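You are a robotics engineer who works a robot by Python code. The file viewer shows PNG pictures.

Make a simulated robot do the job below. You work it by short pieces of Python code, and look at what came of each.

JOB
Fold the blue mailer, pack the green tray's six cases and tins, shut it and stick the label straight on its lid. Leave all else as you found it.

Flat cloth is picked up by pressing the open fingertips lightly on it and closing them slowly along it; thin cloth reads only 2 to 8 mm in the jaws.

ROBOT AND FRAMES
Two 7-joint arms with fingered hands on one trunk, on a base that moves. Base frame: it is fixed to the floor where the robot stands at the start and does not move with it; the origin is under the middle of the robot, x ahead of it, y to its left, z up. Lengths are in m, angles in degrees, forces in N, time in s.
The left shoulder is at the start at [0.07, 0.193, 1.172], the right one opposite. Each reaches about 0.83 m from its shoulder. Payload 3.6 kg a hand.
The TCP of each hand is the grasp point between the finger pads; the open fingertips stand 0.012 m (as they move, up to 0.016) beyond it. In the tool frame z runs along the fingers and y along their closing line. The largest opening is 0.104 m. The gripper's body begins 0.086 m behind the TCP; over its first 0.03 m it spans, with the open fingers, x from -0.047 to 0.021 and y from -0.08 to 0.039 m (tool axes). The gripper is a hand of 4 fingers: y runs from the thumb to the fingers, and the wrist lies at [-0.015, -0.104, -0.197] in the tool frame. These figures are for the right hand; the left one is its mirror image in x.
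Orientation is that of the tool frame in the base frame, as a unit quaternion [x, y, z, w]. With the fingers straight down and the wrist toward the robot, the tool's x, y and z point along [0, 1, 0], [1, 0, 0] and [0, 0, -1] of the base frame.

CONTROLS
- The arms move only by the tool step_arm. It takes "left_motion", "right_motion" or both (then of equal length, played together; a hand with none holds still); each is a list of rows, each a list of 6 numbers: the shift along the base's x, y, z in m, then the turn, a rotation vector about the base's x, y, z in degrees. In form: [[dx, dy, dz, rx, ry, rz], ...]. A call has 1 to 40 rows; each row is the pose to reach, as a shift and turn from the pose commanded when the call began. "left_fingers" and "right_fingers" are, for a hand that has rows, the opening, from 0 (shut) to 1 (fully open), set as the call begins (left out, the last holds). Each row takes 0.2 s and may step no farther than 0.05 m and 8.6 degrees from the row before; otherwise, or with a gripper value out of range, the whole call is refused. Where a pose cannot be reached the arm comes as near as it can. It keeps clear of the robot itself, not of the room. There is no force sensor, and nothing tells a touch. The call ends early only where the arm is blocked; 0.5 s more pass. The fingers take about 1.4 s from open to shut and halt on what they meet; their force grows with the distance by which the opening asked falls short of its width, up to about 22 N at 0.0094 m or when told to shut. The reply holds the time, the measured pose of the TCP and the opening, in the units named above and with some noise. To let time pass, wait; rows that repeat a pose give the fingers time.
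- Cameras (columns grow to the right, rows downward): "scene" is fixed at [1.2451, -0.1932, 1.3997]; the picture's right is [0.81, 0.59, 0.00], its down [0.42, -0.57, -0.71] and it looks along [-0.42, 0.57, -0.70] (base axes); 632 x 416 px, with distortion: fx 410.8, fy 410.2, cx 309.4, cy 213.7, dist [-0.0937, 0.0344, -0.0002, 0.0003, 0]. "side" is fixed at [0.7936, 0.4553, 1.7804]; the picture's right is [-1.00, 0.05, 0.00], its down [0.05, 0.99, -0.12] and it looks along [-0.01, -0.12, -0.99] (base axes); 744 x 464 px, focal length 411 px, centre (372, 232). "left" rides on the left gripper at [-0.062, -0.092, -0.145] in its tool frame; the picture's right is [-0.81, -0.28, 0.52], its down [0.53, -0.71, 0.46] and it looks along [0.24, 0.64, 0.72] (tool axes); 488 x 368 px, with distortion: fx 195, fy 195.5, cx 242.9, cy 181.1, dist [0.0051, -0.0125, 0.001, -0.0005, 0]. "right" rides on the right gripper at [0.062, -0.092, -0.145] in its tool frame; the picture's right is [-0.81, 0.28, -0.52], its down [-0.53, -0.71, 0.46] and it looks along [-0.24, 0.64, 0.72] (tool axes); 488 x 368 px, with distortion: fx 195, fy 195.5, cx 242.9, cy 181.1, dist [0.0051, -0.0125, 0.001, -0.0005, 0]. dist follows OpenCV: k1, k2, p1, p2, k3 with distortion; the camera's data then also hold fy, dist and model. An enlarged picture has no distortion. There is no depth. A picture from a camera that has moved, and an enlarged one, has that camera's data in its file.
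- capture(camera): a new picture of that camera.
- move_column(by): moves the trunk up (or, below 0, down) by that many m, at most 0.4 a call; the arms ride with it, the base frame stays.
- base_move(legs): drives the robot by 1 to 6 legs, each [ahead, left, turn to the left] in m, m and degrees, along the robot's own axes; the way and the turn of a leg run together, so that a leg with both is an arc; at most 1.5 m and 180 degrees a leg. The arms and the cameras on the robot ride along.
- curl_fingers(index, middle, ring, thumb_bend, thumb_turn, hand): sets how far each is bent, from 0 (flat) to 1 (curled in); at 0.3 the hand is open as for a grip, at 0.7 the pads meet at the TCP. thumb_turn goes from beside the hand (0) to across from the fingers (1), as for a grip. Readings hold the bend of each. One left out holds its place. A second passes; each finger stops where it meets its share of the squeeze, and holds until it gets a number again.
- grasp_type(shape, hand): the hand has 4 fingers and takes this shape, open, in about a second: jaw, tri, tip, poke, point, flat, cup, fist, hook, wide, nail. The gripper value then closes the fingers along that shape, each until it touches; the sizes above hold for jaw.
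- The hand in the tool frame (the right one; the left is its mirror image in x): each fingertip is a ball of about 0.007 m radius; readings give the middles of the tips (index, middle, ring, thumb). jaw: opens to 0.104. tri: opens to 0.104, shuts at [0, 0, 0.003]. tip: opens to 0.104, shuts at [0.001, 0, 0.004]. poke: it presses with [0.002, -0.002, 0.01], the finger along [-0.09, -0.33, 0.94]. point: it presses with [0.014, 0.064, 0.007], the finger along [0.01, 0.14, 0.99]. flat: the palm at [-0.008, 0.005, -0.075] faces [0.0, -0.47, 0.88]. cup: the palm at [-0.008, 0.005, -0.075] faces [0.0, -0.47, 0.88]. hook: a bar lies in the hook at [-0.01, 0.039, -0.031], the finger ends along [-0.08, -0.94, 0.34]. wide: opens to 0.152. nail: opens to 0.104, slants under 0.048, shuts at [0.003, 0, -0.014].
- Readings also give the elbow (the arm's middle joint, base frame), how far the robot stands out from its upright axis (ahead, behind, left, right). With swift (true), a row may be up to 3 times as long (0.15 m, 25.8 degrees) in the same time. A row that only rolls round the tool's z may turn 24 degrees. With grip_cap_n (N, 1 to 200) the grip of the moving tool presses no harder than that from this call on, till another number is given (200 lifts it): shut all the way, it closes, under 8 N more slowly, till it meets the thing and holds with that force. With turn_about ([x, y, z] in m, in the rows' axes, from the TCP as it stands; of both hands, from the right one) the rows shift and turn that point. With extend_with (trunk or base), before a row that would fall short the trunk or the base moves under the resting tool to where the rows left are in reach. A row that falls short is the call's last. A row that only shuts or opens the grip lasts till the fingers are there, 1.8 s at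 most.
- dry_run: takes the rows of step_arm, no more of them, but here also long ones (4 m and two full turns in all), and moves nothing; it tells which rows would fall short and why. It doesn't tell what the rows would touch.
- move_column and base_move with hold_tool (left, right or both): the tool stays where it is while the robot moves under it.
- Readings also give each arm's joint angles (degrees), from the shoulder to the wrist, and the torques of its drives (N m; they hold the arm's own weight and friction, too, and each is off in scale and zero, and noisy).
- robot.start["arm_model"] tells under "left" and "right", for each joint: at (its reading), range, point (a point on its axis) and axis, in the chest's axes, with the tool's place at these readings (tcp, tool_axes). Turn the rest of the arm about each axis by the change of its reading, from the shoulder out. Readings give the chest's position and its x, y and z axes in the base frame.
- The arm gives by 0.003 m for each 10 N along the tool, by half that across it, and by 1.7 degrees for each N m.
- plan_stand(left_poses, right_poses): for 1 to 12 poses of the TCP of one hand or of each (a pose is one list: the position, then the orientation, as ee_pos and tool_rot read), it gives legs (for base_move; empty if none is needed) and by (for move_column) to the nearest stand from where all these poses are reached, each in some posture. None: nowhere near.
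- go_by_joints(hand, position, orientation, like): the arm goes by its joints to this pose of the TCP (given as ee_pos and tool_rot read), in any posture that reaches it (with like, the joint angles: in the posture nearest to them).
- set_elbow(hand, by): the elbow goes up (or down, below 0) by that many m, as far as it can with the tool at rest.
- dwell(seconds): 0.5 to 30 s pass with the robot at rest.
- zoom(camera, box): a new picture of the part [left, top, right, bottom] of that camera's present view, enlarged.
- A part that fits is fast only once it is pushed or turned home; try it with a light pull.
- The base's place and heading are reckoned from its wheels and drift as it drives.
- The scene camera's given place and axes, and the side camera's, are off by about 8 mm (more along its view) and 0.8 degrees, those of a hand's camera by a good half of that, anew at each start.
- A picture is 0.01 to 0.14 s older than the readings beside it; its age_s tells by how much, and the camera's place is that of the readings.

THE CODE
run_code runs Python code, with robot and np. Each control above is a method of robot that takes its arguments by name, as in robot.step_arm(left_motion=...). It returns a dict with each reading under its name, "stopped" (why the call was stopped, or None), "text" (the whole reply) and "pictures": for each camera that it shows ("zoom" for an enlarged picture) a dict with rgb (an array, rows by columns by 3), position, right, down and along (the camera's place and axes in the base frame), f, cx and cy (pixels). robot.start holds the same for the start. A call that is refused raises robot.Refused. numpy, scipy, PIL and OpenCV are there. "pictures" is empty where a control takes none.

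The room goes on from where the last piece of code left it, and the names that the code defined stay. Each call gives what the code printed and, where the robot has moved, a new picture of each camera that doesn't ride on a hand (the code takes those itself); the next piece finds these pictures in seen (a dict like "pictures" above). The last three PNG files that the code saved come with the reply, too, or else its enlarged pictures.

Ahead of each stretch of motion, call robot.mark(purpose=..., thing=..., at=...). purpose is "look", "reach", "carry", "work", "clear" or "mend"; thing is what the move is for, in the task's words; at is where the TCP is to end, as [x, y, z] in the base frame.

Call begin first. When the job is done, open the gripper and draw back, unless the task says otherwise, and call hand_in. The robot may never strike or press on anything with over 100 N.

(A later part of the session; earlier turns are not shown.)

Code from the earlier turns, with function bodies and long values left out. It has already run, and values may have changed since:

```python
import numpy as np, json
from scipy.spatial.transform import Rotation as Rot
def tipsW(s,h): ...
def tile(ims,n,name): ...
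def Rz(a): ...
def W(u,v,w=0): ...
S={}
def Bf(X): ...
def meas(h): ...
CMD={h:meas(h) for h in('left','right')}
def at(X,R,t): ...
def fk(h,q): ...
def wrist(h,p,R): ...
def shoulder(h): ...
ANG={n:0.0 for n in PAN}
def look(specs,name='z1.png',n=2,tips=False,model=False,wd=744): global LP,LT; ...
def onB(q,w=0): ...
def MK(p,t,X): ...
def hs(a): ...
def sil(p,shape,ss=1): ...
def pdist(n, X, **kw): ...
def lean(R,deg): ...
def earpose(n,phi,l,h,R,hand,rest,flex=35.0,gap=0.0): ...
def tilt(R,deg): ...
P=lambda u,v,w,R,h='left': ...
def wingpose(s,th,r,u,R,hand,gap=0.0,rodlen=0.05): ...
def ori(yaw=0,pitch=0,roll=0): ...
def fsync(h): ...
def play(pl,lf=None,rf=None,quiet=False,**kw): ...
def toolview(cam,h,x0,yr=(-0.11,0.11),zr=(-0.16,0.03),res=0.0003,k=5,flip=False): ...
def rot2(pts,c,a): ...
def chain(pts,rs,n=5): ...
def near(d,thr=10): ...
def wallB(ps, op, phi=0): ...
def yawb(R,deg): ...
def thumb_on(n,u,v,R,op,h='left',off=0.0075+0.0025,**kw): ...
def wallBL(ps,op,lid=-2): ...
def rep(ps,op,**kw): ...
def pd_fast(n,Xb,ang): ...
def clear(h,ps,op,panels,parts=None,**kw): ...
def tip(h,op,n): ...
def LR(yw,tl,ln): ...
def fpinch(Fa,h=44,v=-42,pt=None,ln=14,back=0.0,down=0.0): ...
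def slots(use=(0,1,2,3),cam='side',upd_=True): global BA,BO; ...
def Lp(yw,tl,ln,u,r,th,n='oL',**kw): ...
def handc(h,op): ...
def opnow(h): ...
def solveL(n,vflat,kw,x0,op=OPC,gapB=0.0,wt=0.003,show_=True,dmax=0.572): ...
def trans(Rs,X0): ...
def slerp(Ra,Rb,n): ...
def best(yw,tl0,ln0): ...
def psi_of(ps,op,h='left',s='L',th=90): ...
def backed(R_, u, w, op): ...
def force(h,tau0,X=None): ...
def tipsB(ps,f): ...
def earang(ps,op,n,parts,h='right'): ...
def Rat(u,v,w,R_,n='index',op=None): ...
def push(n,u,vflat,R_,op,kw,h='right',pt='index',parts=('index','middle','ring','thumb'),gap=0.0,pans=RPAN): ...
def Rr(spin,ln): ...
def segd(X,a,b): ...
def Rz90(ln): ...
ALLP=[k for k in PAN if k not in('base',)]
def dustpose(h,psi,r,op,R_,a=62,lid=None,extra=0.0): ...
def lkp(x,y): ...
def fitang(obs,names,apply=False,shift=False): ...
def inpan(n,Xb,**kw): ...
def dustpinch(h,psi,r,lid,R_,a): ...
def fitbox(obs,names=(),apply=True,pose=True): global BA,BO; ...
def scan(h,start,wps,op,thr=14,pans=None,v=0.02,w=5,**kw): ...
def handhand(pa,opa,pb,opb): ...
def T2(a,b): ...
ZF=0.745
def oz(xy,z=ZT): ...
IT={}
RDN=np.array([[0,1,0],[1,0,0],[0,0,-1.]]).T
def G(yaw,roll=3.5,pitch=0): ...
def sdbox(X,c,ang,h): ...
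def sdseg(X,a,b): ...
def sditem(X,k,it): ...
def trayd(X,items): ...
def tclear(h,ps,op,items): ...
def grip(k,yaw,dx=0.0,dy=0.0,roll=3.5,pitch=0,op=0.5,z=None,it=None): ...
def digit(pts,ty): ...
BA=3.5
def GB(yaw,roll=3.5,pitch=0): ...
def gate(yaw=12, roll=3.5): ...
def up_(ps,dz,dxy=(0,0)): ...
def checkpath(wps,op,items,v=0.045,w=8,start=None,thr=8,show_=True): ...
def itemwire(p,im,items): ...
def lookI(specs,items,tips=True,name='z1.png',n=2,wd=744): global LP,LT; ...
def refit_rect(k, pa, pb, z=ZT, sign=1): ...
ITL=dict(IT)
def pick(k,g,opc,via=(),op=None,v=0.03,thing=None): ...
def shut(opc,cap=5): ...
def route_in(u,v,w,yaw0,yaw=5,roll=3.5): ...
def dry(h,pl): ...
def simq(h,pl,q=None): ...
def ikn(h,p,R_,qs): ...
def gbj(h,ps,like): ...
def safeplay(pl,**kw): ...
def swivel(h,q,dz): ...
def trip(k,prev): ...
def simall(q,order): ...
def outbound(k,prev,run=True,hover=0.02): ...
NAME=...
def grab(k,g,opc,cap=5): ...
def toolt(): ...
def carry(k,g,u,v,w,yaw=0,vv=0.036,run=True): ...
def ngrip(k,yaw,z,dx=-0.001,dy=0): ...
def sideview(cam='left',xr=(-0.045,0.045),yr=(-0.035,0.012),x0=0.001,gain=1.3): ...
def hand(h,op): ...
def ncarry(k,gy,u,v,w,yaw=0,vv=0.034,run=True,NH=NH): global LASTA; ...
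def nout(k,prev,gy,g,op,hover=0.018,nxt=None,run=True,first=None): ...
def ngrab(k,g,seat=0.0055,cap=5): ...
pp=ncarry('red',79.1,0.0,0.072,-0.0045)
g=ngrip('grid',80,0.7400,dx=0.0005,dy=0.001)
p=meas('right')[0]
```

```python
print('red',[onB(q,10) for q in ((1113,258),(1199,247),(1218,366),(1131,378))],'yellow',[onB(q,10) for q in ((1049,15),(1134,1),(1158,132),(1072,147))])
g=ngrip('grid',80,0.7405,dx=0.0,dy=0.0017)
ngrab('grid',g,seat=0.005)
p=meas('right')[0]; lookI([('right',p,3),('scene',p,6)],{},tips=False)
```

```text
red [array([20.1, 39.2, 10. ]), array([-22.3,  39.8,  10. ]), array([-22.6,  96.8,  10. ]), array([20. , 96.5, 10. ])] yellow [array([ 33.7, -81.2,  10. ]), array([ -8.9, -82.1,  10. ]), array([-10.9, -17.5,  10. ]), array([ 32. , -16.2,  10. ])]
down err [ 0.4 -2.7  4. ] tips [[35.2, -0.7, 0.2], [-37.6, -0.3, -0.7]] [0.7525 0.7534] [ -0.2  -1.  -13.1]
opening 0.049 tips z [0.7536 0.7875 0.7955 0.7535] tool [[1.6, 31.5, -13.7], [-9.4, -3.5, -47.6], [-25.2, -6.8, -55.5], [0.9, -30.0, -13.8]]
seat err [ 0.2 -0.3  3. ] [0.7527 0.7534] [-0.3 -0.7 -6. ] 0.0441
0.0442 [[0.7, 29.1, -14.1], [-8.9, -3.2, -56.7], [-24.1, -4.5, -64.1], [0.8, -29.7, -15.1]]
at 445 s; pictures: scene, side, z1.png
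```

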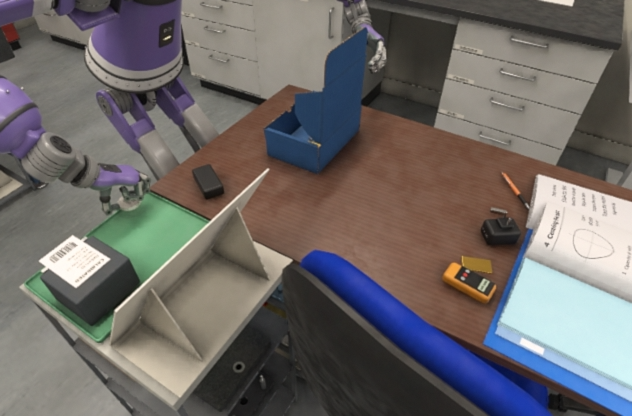

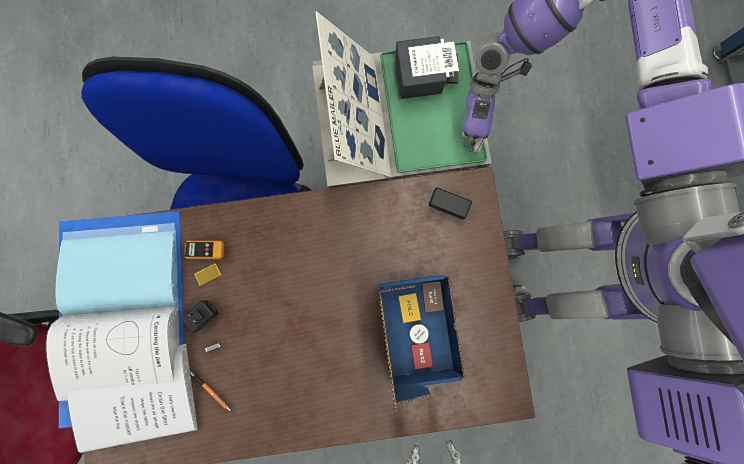

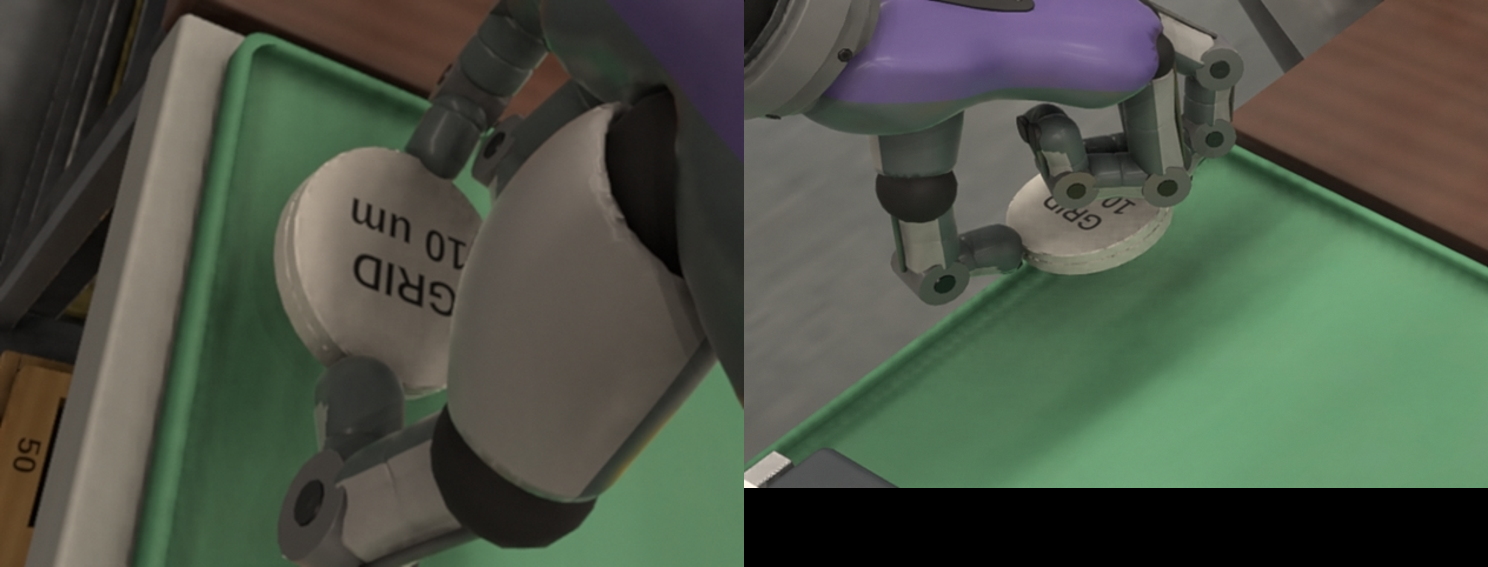

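```python
p,R_=meas('right'); ims=[sideview('scene',xr=(-0.05,0.05),yr=(-0.04,0.015))]
tile(ims,1,'z2.png')
lookI([('left',p,6),('right',p-R_[:,2]*0.012,5)],{},tips=False)
```

```text
at 445 s; pictures: z2.png, z1.png
```

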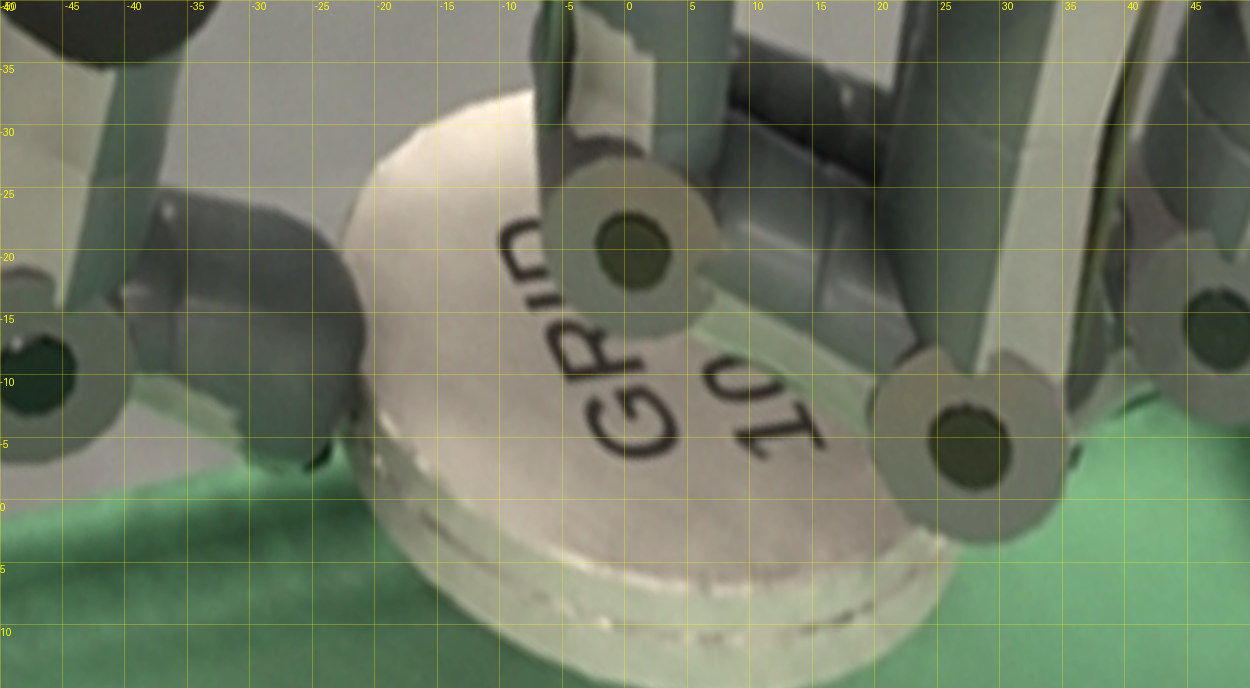

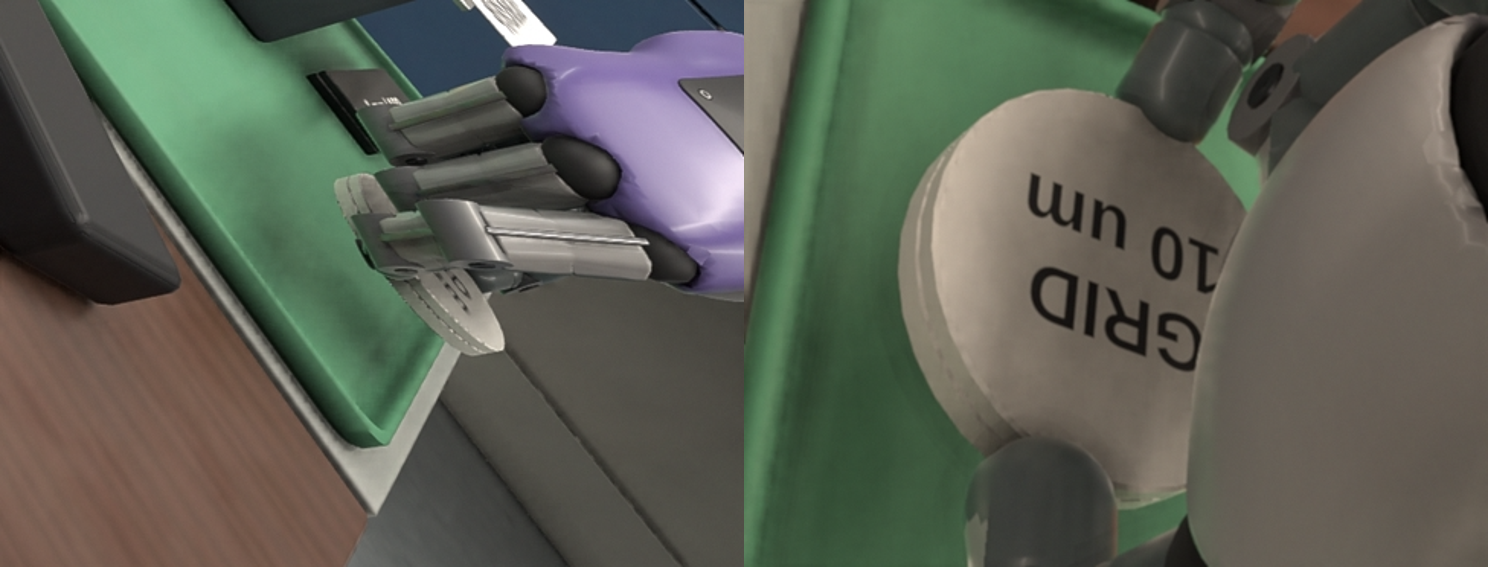

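```python
ITL.pop('grid',None)
pp=ncarry('grid',80,-0.001,0.018,0.0042,yaw=8,NH=('nail',0.03))
lookI([('right',pp[0],2),('left',pp[0],3)],{},tips=False)
```

```text
18 rows, least wrist distance 0.273
at place {}
right tcp [-1.3 18.3  4.3] err [-0.3  0.3  0.1] 0.7 deg open 0.0446 tips [[27.3, 23.4, 18.4], [-3.4, 9.7, 61.1], [-2.5, -5.4, 68.7], [-30.7, 15.1, 19.3]] 
   q [77.6, 8.2, -88.8, 94.3, 13.5, -80.9, 79.5] tau [10.43, -2.48, 6.69, 4.57, -0.7, 0.13, -0.01] elbow [-152. -293.  229.]
0.0446 [[0.7, 29.1, -14.1], [-8.9, -3.2, -56.7], [-24.1, -4.5, -64.1], [0.8, -29.5, -15.1]]
at 450 s; pictures: scene, side, z1.png
```

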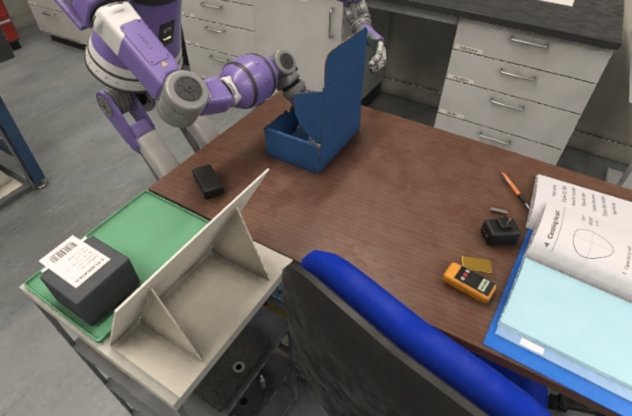

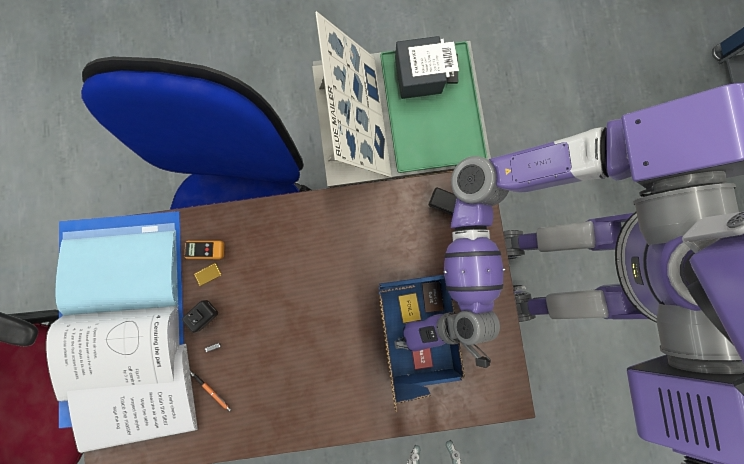

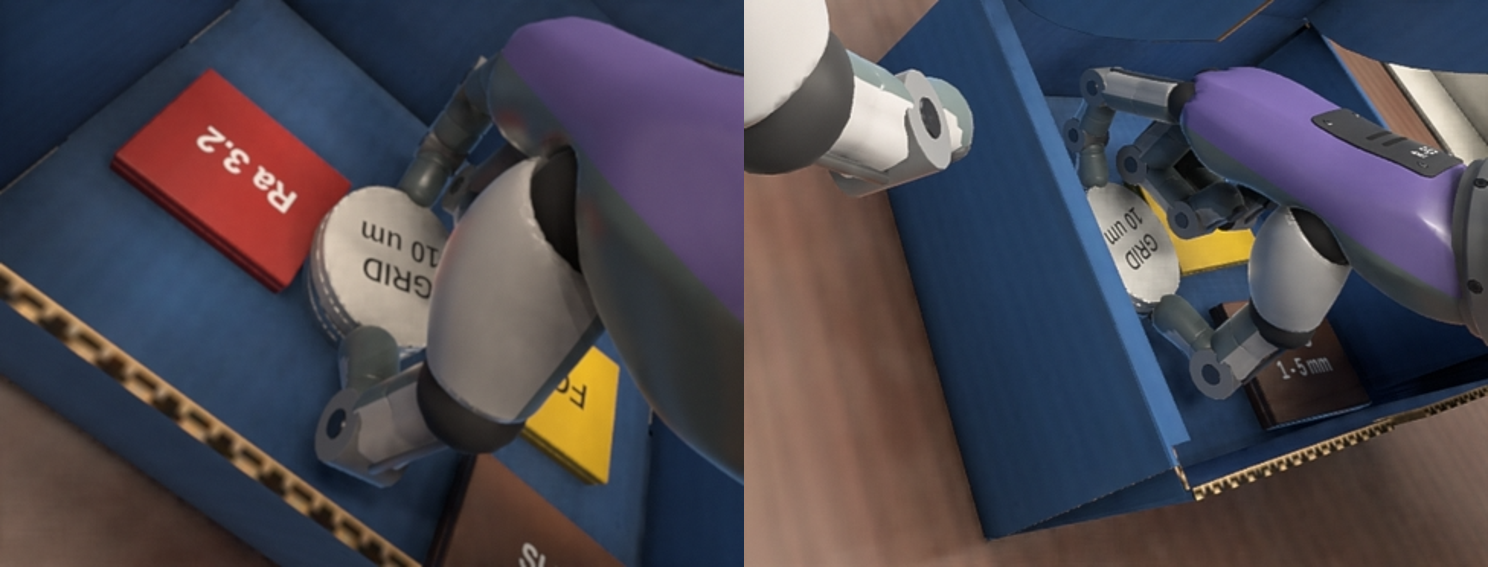

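```python
cb=IT['black']['c']; NB=('nail',0.0535); NC=('nail',0.046)
def bgrip(roll,dx=0,z=0.0):
    R_=G(-93.7,roll,0); tp=R_@np.array([0,0,0.003]); p=cb+Rz(-93.7)@np.array([0,dx,0])-tp; p[2]=ZF+0.0078-tp[2]+z; return p,R_
for roll in (14,17,20,23):
    ps=bgrip(roll); print(roll,ps[0].round(4),near(tclear('right',ps,NB,ITL),12),near(tclear('right',ps,NC,{}),9))
g=bgrip(20)
o=[(a[0],a[1]) for a in LASTA[:0:-1]]
o[-1]=(np.array([0.650,0.27,0.826]),G(-15,4,-4))
o+=[(np.array([0.585,0.10,0.80]),G(-60,12)),(np.array([0.540,-0.045,0.790]),G(-90,20)),up_(g,0.026,(-0.022,0.002))]
p1=checkpath(o,NB,ITL,v=0.042,thr=10)
pb=(W(-0.002,0.072,0.021),GB(0,20,0))
cw=[up_(g,0.012,(-0.012,0)),up_(g,0.028,(-0.028,0.02)),(np.array([0.585,0.10,0.80]),G(-62,18)),(np.array([0.645,0.27,0.83]),G(-18,16,-4)),(W(-0.072,-0.145,0.112),GB(0,14,-4)),(W(-0.070,-0.05,0.112),GB(0,14,-3)),(W(-0.04,0.04,0.112),GB(0,17,-1)),(W(-0.004,0.068,0.085),GB(0,20)),up_(pb,0.02)]
p2=checkpath(cw,NC,{},v=0.04,start=g,thr=10); print(near(clear('right',pb,NB,ALLP),12))
print(dry('right',p1[1::2]+[p1[-1],g]+p2[1::2]+[pb])); qs=simq('right',p1+[g]); print(qs[-1][0].round())
```

```text
14 [ 0.5683 -0.0797  0.7557] {'index/floor': 0.5, 'index/label': 8.7, 'index/rim': 5.0, 'index/black': 6.0, 'thumb/floor': 0.3, 'thumb/label': 0.6, 'thumb/black': 6.0} {'index/floor': 3.4, 'index/label': 8.6, 'thumb/floor': 3.2, 'thumb/label': 0.6}
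17 [ 0.5681 -0.0796  0.7557] {'index/floor': 0.6, 'index/label': 12.0, 'index/rim': 5.0, 'index/black': 6.0, 'thumb/floor': 0.3, 'thumb/label': 4.0, 'thumb/black': 6.0} {'index/floor': 3.4, 'thumb/floor': 3.1, 'thumb/label': 4.0}
20 [ 0.568  -0.0796  0.7556] {'index/floor': 0.6, 'index/rim': 5.0, 'index/black': 6.0, 'thumb/floor': 0.3, 'thumb/label': 7.4, 'thumb/black': 6.0} {'index/floor': 3.4, 'thumb/floor': 3.1, 'thumb/label': 7.4}
23 [ 0.5678 -0.0796  0.7556] {'index/floor': 0.7, 'index/rim': 5.0, 'index/black': 6.0, 'thumb/floor': 0.3, 'thumb/label': 10.8, 'thumb/black': 6.0} {'index/floor': 3.4, 'thumb/floor': 3.0}
[0.697 0.598 0.787] {'thumb/F': 5.2}
[0.683 0.584 0.821] {'thumb/F': -0.3}
[0.559 0.034 0.796] {'index/label': 9.1}
21 rows, least wrist distance 0.254
[0.552 0.004 0.792] {'index/label': 6.2}
23 rows, least wrist distance 0.249
{'thumb/F': 5.5}
every row is in reach
[ 62.  97. -93. 114.  15. -58. 170.]
at 450 s; pictures: scene, side
```

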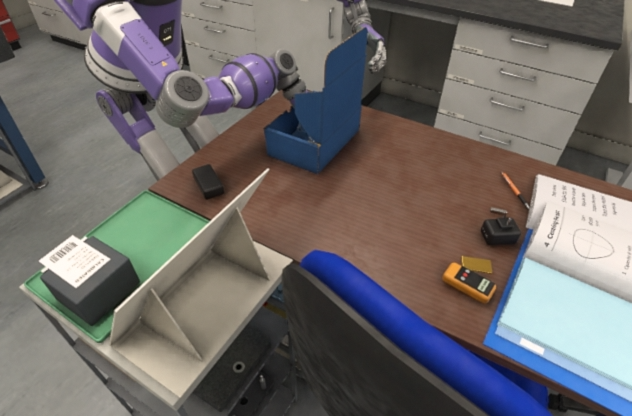

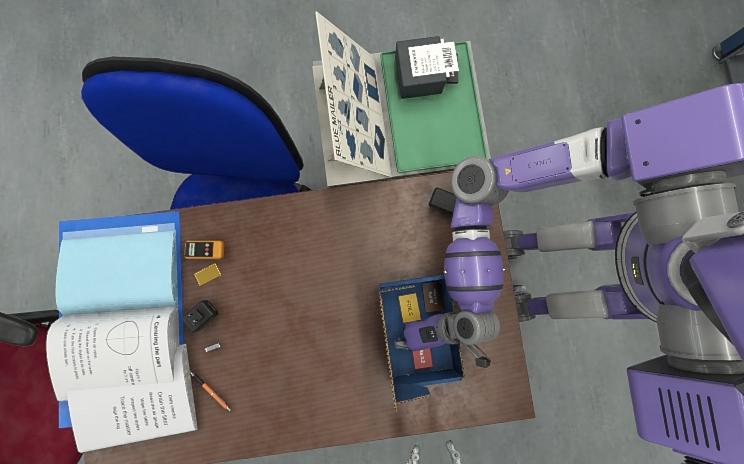

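```python
g=bgrip(19); sv=CMD['right']
o[-3:]=[(np.array([0.572,0.10,0.80]),G(-60,12)),(np.array([0.534,-0.035,0.790]),G(-88,19)),up_(g,0.022,(-0.014,0.001))]
rel_=[up_(sv,0.001),up_(sv,0.003),up_(sv,0.008)]
p1=checkpath(o,NB,ITL,v=0.042,thr=10,start=rel_[-1])
t=dry('right',rel_+p1); print(t)
if 'every' in t:
    MK('clear',NAME['grid'],o[0]); play({'right':rel_},rf=0.55,quiet=True)
    n=next(i for i,ps in enumerate(p1) if ps[0][1]<0.36)
    MK('reach',NAME['black'],g); play({'right':p1[:n]},quiet=True); play({'right':p1[n:]},rf=0.88)
    t=tipsW(S,'right'); print(S['right_opening'],toolt(),'tips in item frame',((t[[0,3]]-cb)@Rz(-93.7)*1000).round(1).tolist())
p=meas('right')[0]; lookI([('right',p,2),('scene',p+np.array([0,0,0.03]),6),('side',p,6),('side',W(0,0.0,0),5)],ITL,tips=True)
```

```text
[0.696 0.597 0.794] {'thumb/F': 4.4}
[0.679 0.58  0.826] {'thumb/F': -3.2}
[0.546 0.029 0.795] {'index/label': 8.4}
21 rows, least wrist distance 0.247
every row is in reach
right tcp [-206.1 -648.5   35.9] err [ 2.  -2.5  0.2] 0.7 deg open 0.0934 tips [[-212.9, -701.7, 31.5], [-229.0, -640.9, 77.4], [-245.6, -636.0, 80.5], [-197.0, -594.7, 34.1]] 
   q [55.5, 101.9, -86.1, 118.0, 17.8, -57.3, 167.9] tau [1.33, 11.53, 5.34, 1.7, -0.58, -0.64, -0.02] elbow [-418. -581.  463.]
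0.0934 [[0.2, 53.6, 4.4], [-9.5, -4.2, -46.9], [-24.8, -6.4, -55.2], [-0.2, -54.6, 2.1]] tips in item frame [[55.7, -11.3, 20.7], [-52.5, -12.0, 23.3]]
at 456 s; pictures: scene, side, z1.png
```

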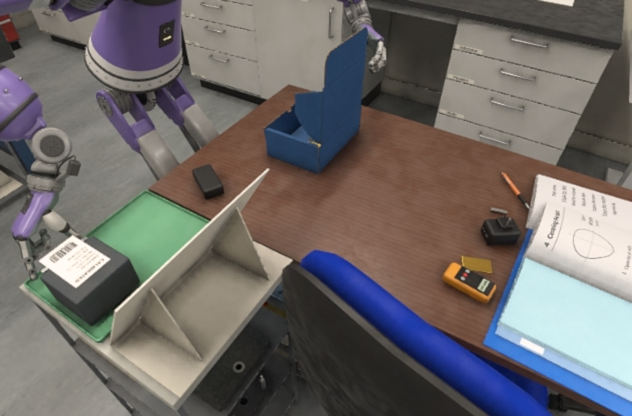

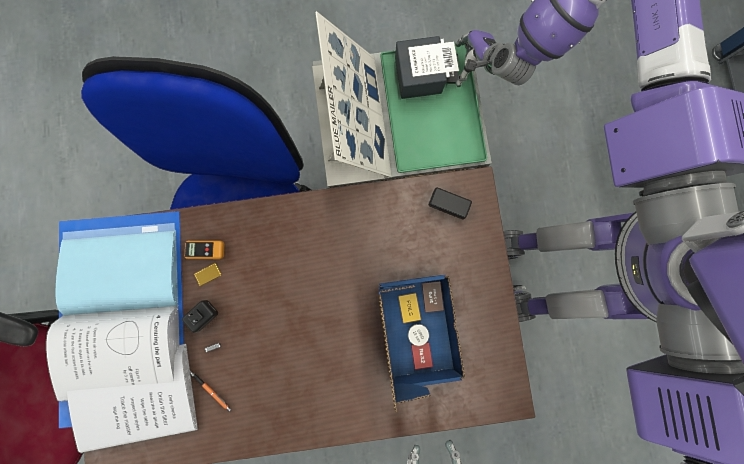

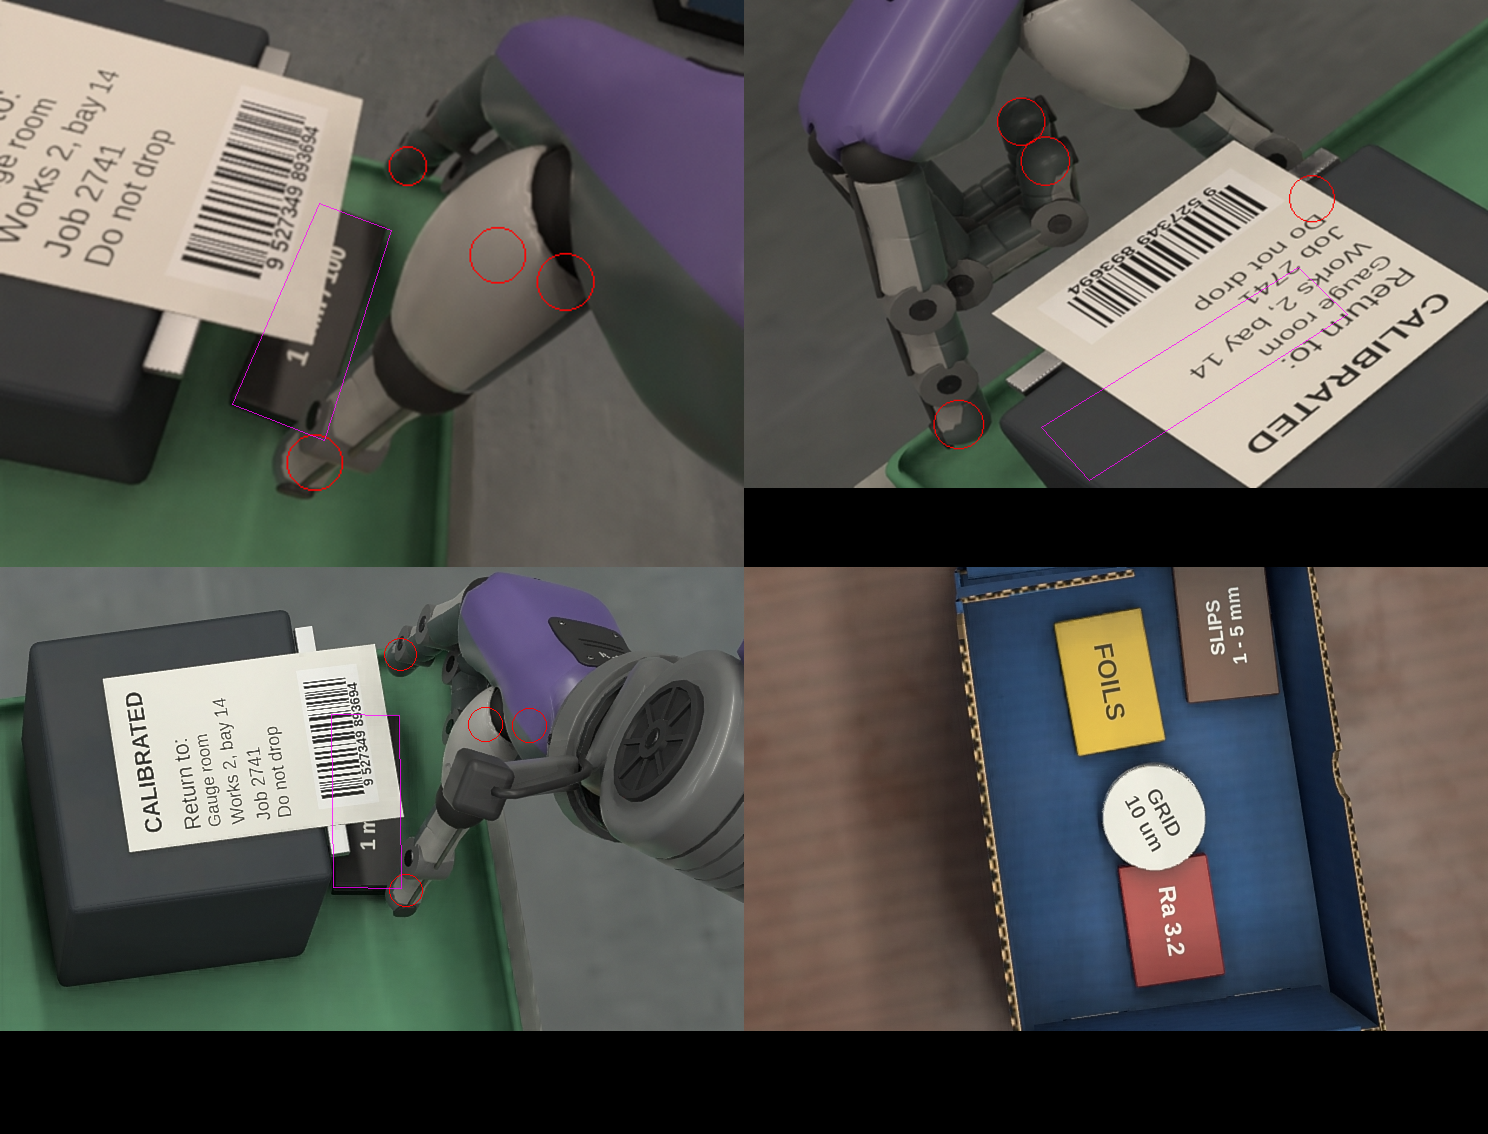

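```python
g=(bgrip(19,-0.0015)[0]+Rz(-93.7)@np.array([-0.001,0,0])+np.array([0,0,-0.002]),G(-93.7,19,1.3))
tau_=list(S['right_joint torques'])
safeplay({'right':[up_(g,0.017,(-0.006,0)),up_(g,0.010,(-0.001,0)),up_(g,0.004),g]},quiet=True); t=tipsW(S,'right')
print('down err',((meas('right')[0]-g[0])*1000).round(1),'tips',((t[[0,3]]-cb)@Rz(-93.7)*1000).round(1).tolist(),t[[0,3],2].round(4),force('right',tau_))
if t[[0,3],2].max()<0.7575:
    shut(0.0,5); g2=up_(g,-0.004)
    play({'right':[up_(g,-0.002),g2]},quiet=True)
    print('seat err',((meas('right')[0]-g2[0])*1000).round(1),tipsW(S,'right')[[0,3],2].round(4),force('right',tau_),S['right_opening'],toolt())
p=meas('right')[0]; lookI([('right',p,2.5),('left',p,6)],ITL,tips=True)
```

```text
down err [ 0.6 -1.2  2.1] tips [[53.8, -0.2, 0.1], [-54.4, -1.3, -0.3]] [0.7528 0.7524] [-0.6  1.3 -1.1]
opening 0.0741 tips z [0.7532 0.8008 0.8031 0.7535] tool [[-1.8, 41.9, 4.2], [-8.6, -2.9, -48.8], [-25.3, -7.1, -56.8], [0.4, -48.3, 3.3]]
seat err [1.8 0.2 5.8] [0.7554 0.7537] [  1.3  -2.6 -12.9] 0.0729 [[-0.1, 41.3, 0.3], [-9.5, -3.3, -54.7], [-25.0, -6.8, -61.3], [1.9, -50.0, 2.0]]
at 459 s; pictures: scene, side, z1.png
```

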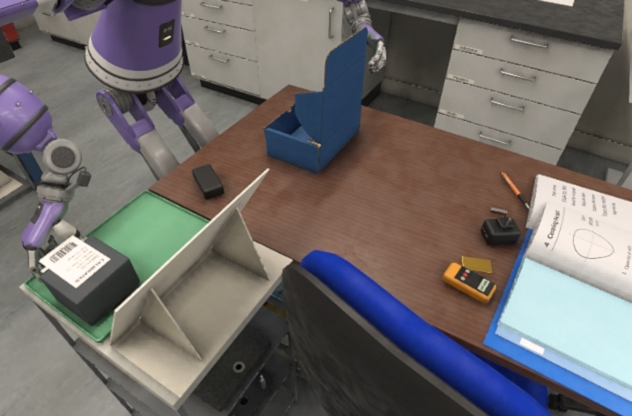

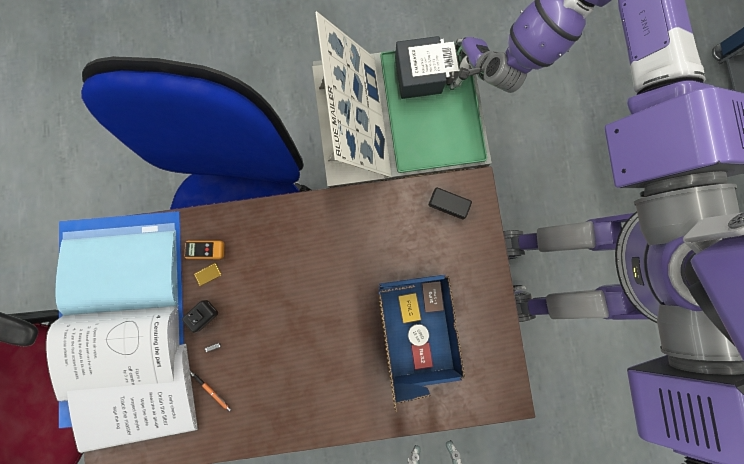

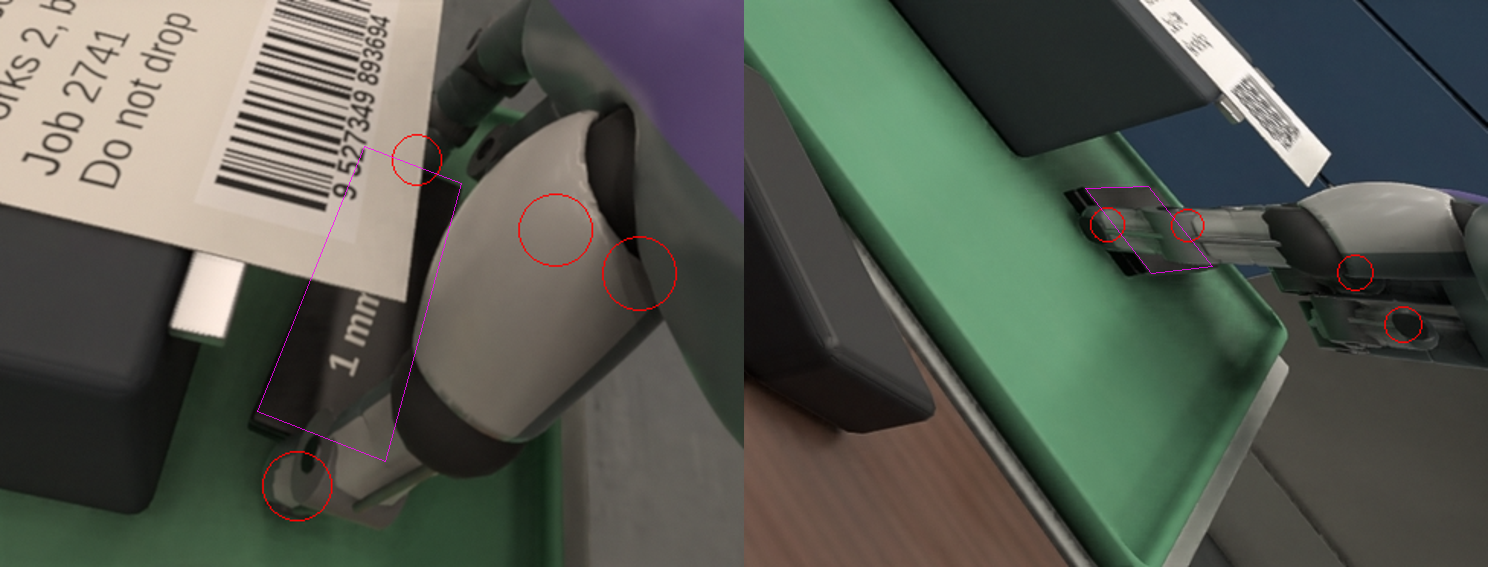

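```python
MK('carry',NAME['black'],pb)
safeplay({'right':[up_(g,0.003),up_(g,0.009,(-0.004,0)),up_(g,0.016,(-0.013,0.002))]},quiet=True); print(S['right_opening'],toolt())
R19=G(-93.7,19,1.3)
pl=checkpath([up_(g,0.024,(-0.028,0.025)),(np.array([0.546,0.03,0.785]),G(-82,19,1.3)),(np.array([0.585,0.105,0.79]),G(-60,18,1))],NC,{},v=0.028,thr=10)
if S['right_opening']>0.068: safeplay({'right':pl},quiet=True)
print(S['right_opening'],toolt())
p=meas('right')[0]; lookI([('right',p,2.2),('scene',p,6),('left',p,6)],{},tips=False)
```

```text
0.0728 [[-0.7, 41.6, 0.8], [-9.0, -1.7, -57.1], [-25.1, -5.3, -64.4], [0.3, -50.2, 3.0]]
8 rows, least wrist distance 0.266
0.0729 [[-0.7, 41.6, 0.8], [-9.0, -1.7, -57.1], [-25.1, -5.3, -64.4], [0.3, -50.2, 3.0]]
at 462 s; pictures: scene, side, z1.png
```

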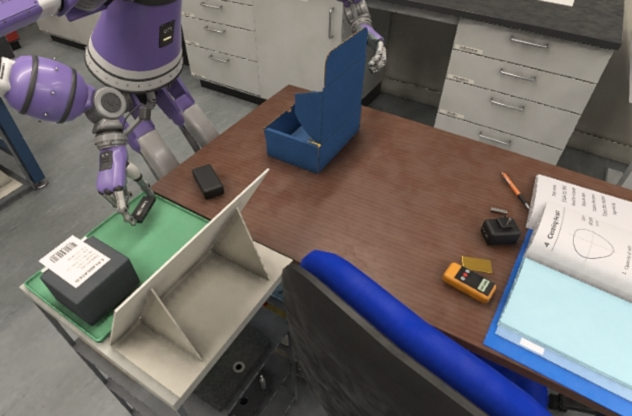

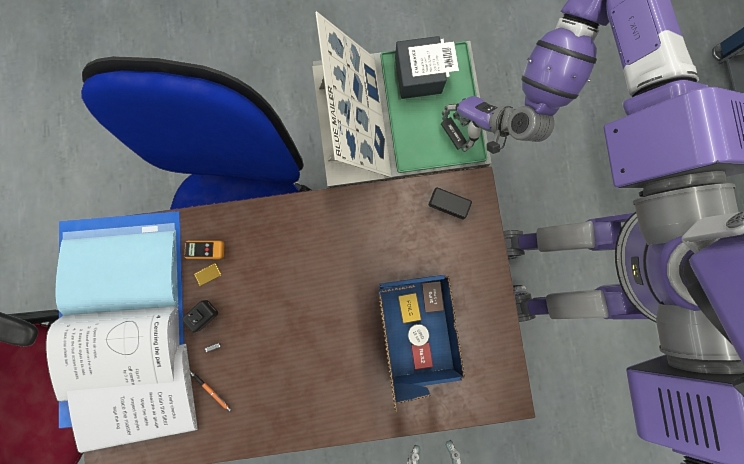

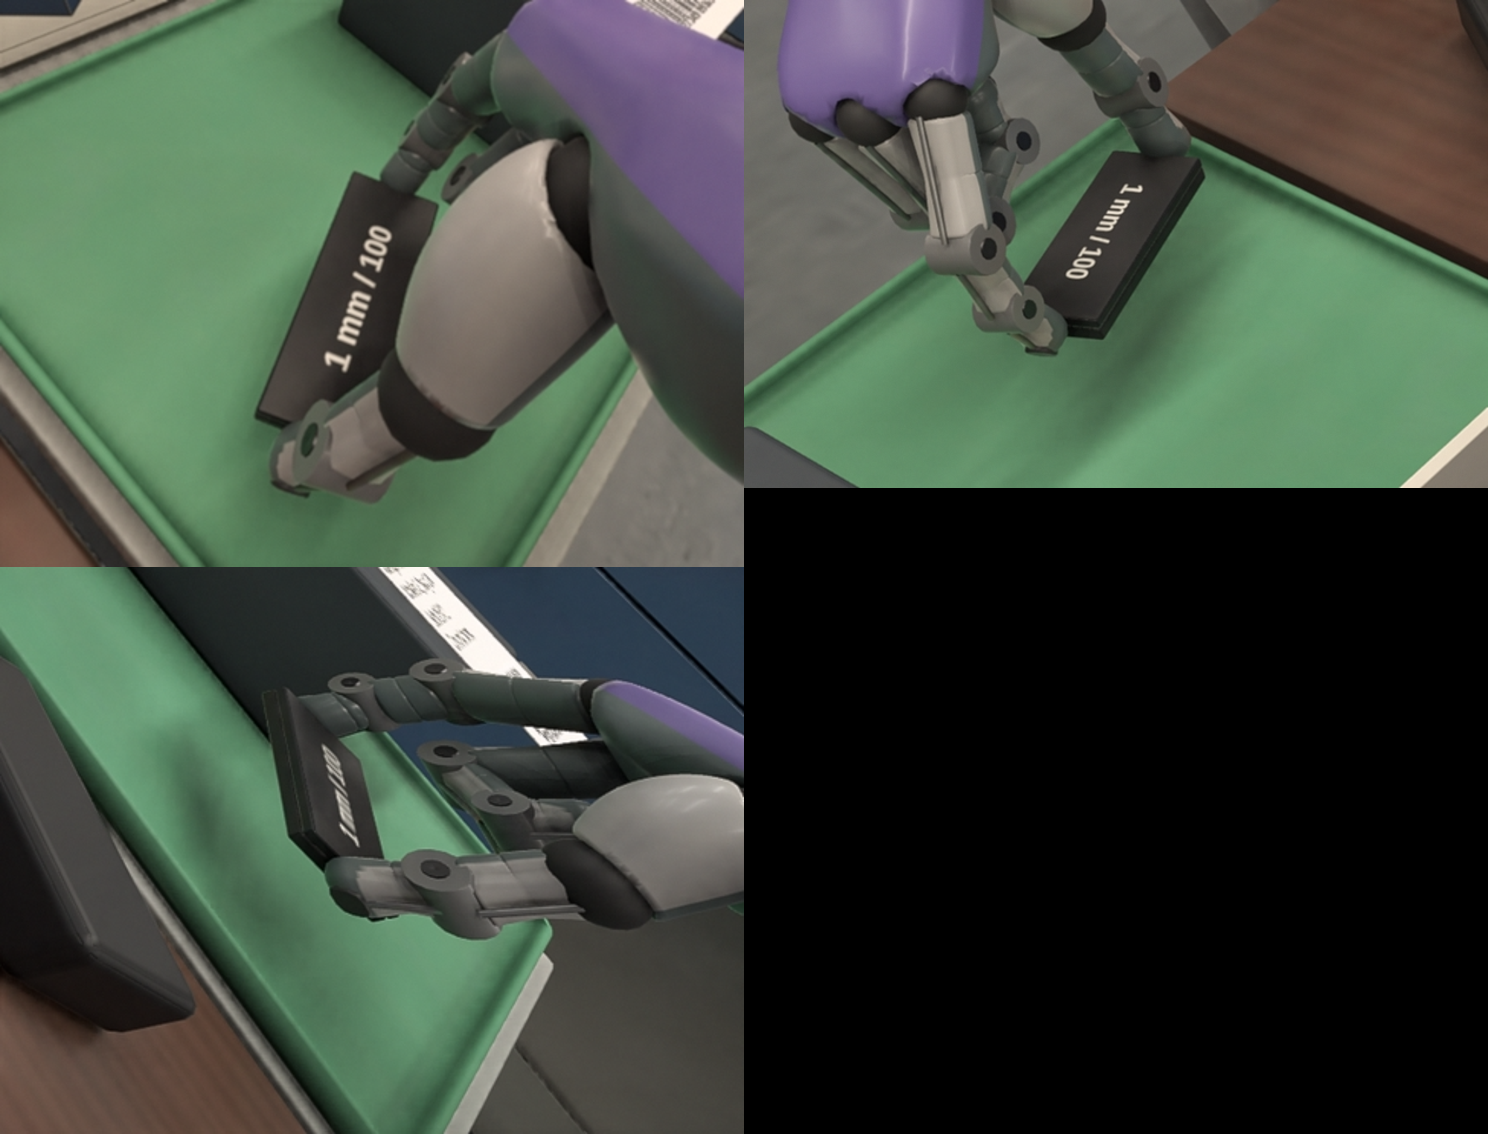

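```python
ITL.pop('black',None); NC=('nail',0.048)
pb=(W(0.004,0.071,0.0205),GB(0,19,1.3))
cw=[(np.array([0.650,0.27,0.828]),G(-18,16,-5)),(W(-0.070,-0.145,0.116),GB(0,14,-4)),(W(-0.068,-0.05,0.116),GB(0,14,-3)),(W(-0.035,0.04,0.114),GB(0,17,-1)),(W(0.001,0.068,0.085),GB(0,19,1)),up_(pb,0.02)]
pl=checkpath(cw,NC,{},v=0.034,thr=8)+[up_(pb,0.008),pb]
safeplay({'right':pl}); print(S['right_opening'],toolt())
lookI([('right',pb[0],2),('side',pb[0],5)],{},tips=False)
```

```text
20 rows, least wrist distance 0.252
right tcp [ 1.1 71.5 21.6] err [-2.9  0.5  1.1] 0.7 deg open 0.0729 tips [[42.7, 70.9, 21.7], [-2.0, 45.0, 72.9], [-5.7, 27.5, 74.7], [-47.3, 72.3, 17.6]] 
   q [76.3, 7.4, -87.9, 94.2, 9.8, -71.7, 97.5] tau [10.44, -3.4, 7.05, 5.4, -0.83, 0.33, -0.01] elbow [-157. -287.  224.]
0.0729 [[-0.7, 41.6, 0.8], [-9.0, -1.7, -57.1], [-25.1, -5.3, -64.4], [-0.4, -48.5, 2.8]]
at 467 s; pictures: scene, side, z1.png
```

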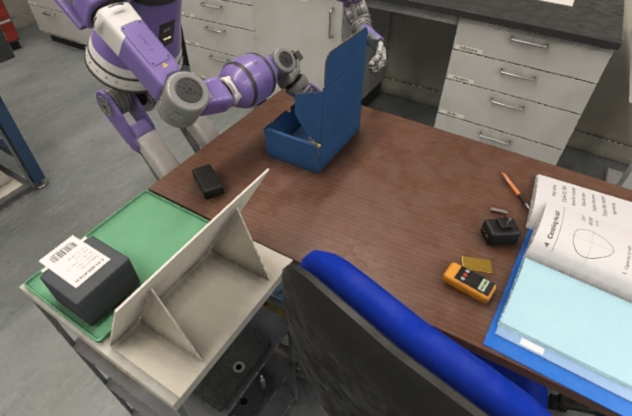

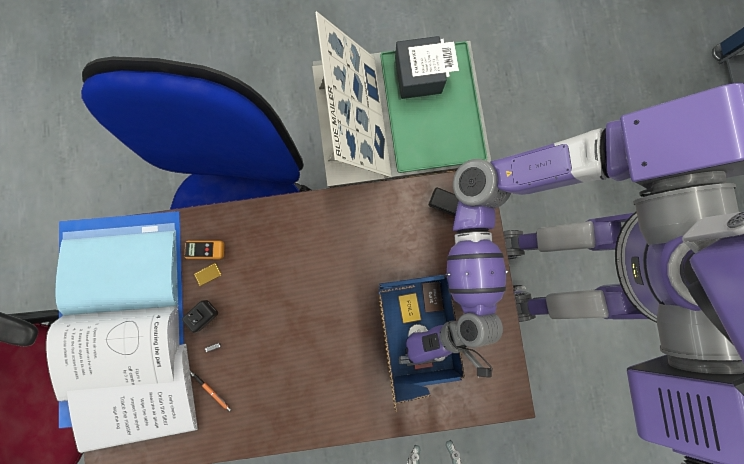

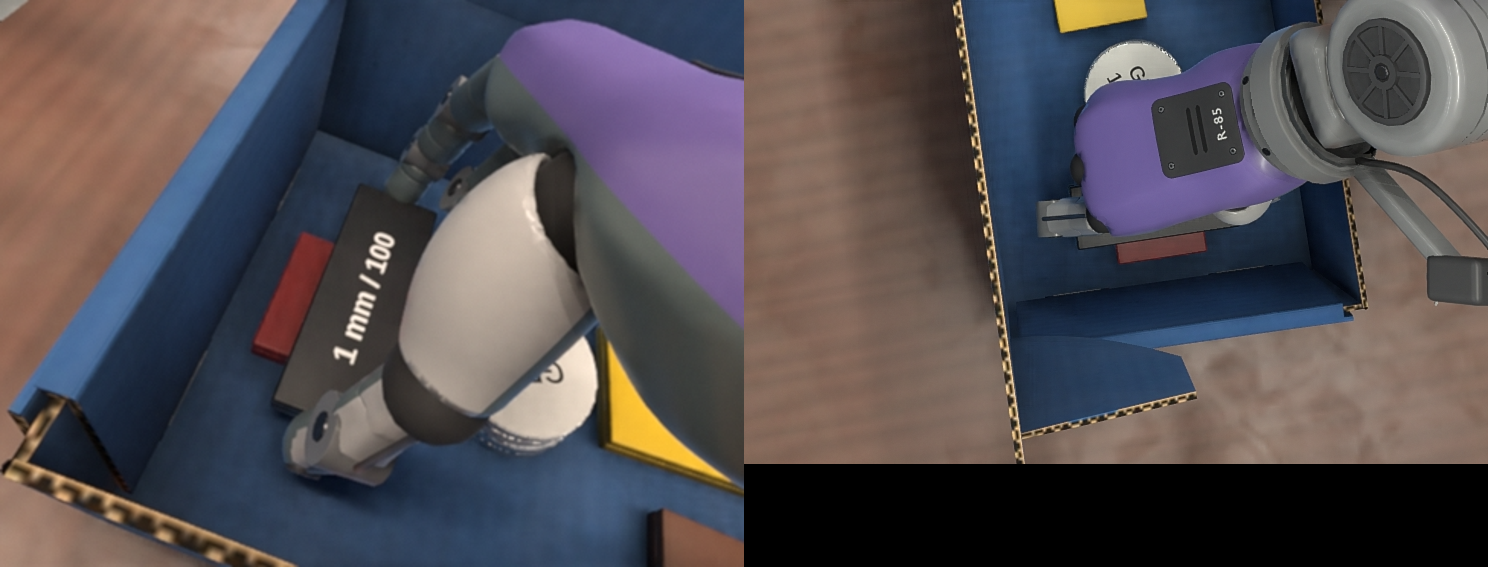

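```python
look([('side',W(0.06,-0.07,0.2),5),('scene',W(0.06,0.0,0.22),3.5),('side',W(0.05,0.08,0.15),5),('scene',W(0.04,0.0,0.06),3.5)],model=True)
def armclear(h,q,pans=ALLP,**kw):
    pts=fk(h,q)[2]; X=Bf(np.linspace(pts[3],pts[5],14)); r=np.interp(np.arange(14),[0,3,8,13],[55,62,60,48]); ang={**ANG,**kw}
    return min((pd_fast(n,X,ang)[0]-r).min() for n in pans)
res=[]; shL=shoulder('left'); qL=S['left_joint angles']
for yaw in (-10,-20,-30,-40,-50):
  for ln in (45,55,65):
    for op in (0.7,0.85,1.0):
      for vt in (0.085,0.07):
        R_=Rz(BA+yaw)@Rot.from_euler('x',-ln,degrees=True).as_matrix()@RDN
        for uu in np.arange(0.115,0.08,-0.0005):
            ps=at(W(uu,vt,0.066),R_,tip('left',op,'index')); d=clear('left',ps,op,['B'],('index','middle','ring'))
            if min(d.values())<0: break
        k=min(d,key=d.get); d2=clear('left',ps,op,ALLP+['desk'],('thumb','palm','wrist','cam')); d3=clear('left',ps,op,['oL','lid','dL','desk'],('index','middle','ring'))
        res.append((min(min(d2.values()),min(d3.values())+4),yaw,ln,op,vt,k[0],uu,np.linalg.norm(wrist('left',*ps)-shL),min(d2,key=d2.get),ps))
res.sort(key=lambda r:-r[0])
for r in res[:14]: print('%.1f'%r[0],r[1:7],'d %.3f'%r[7],r[8])
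```

```text
11.4 (-40, 65, 0.85, 0.085, 'index', np.float64(0.08899999999999998)) d 0.599 ('thumb', 'oL')
11.4 (-40, 65, 0.85, 0.07, 'index', np.float64(0.08899999999999998)) d 0.594 ('thumb', 'oL')
11.4 (-40, 65, 0.7, 0.085, 'index', np.float64(0.08899999999999998)) d 0.602 ('thumb', 'oL')
11.4 (-50, 65, 0.7, 0.085, 'index', np.float64(0.08899999999999998)) d 0.634 ('thumb', 'oL')
11.4 (-50, 65, 0.85, 0.085, 'index', np.float64(0.08899999999999998)) d 0.632 ('thumb', 'oL')
11.4 (-50, 65, 1.0, 0.085, 'index', np.float64(0.08899999999999998)) d 0.630 ('thumb', 'oL')
11.4 (-50, 65, 0.7, 0.07, 'index', np.float64(0.08899999999999998)) d 0.629 ('thumb', 'oL')
11.4 (-50, 65, 0.85, 0.07, 'index', np.float64(0.08899999999999998)) d 0.627 ('thumb', 'oL')
11.4 (-50, 65, 1.0, 0.07, 'index', np.float64(0.08899999999999998)) d 0.625 ('thumb', 'oL')
11.3 (-40, 65, 1.0, 0.085, 'index', np.float64(0.08899999999999998)) d 0.596 ('thumb', 'oL')
11.3 (-40, 65, 1.0, 0.07, 'index', np.float64(0.08899999999999998)) d 0.591 ('thumb', 'oL')
11.3 (-30, 65, 0.85, 0.085, 'index', np.float64(0.08899999999999998)) d 0.565 ('thumb', 'oL')
11.2 (-50, 55, 0.7, 0.085, 'index', np.float64(0.08899999999999998)) d 0.607 ('thumb', 'oL')
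11.2 (-50, 55, 0.7, 0.07, 'index', np.float64(0.08899999999999998)) d 0.603 ('thumb', 'oL')
at 467 s; pictures: z1.png
```

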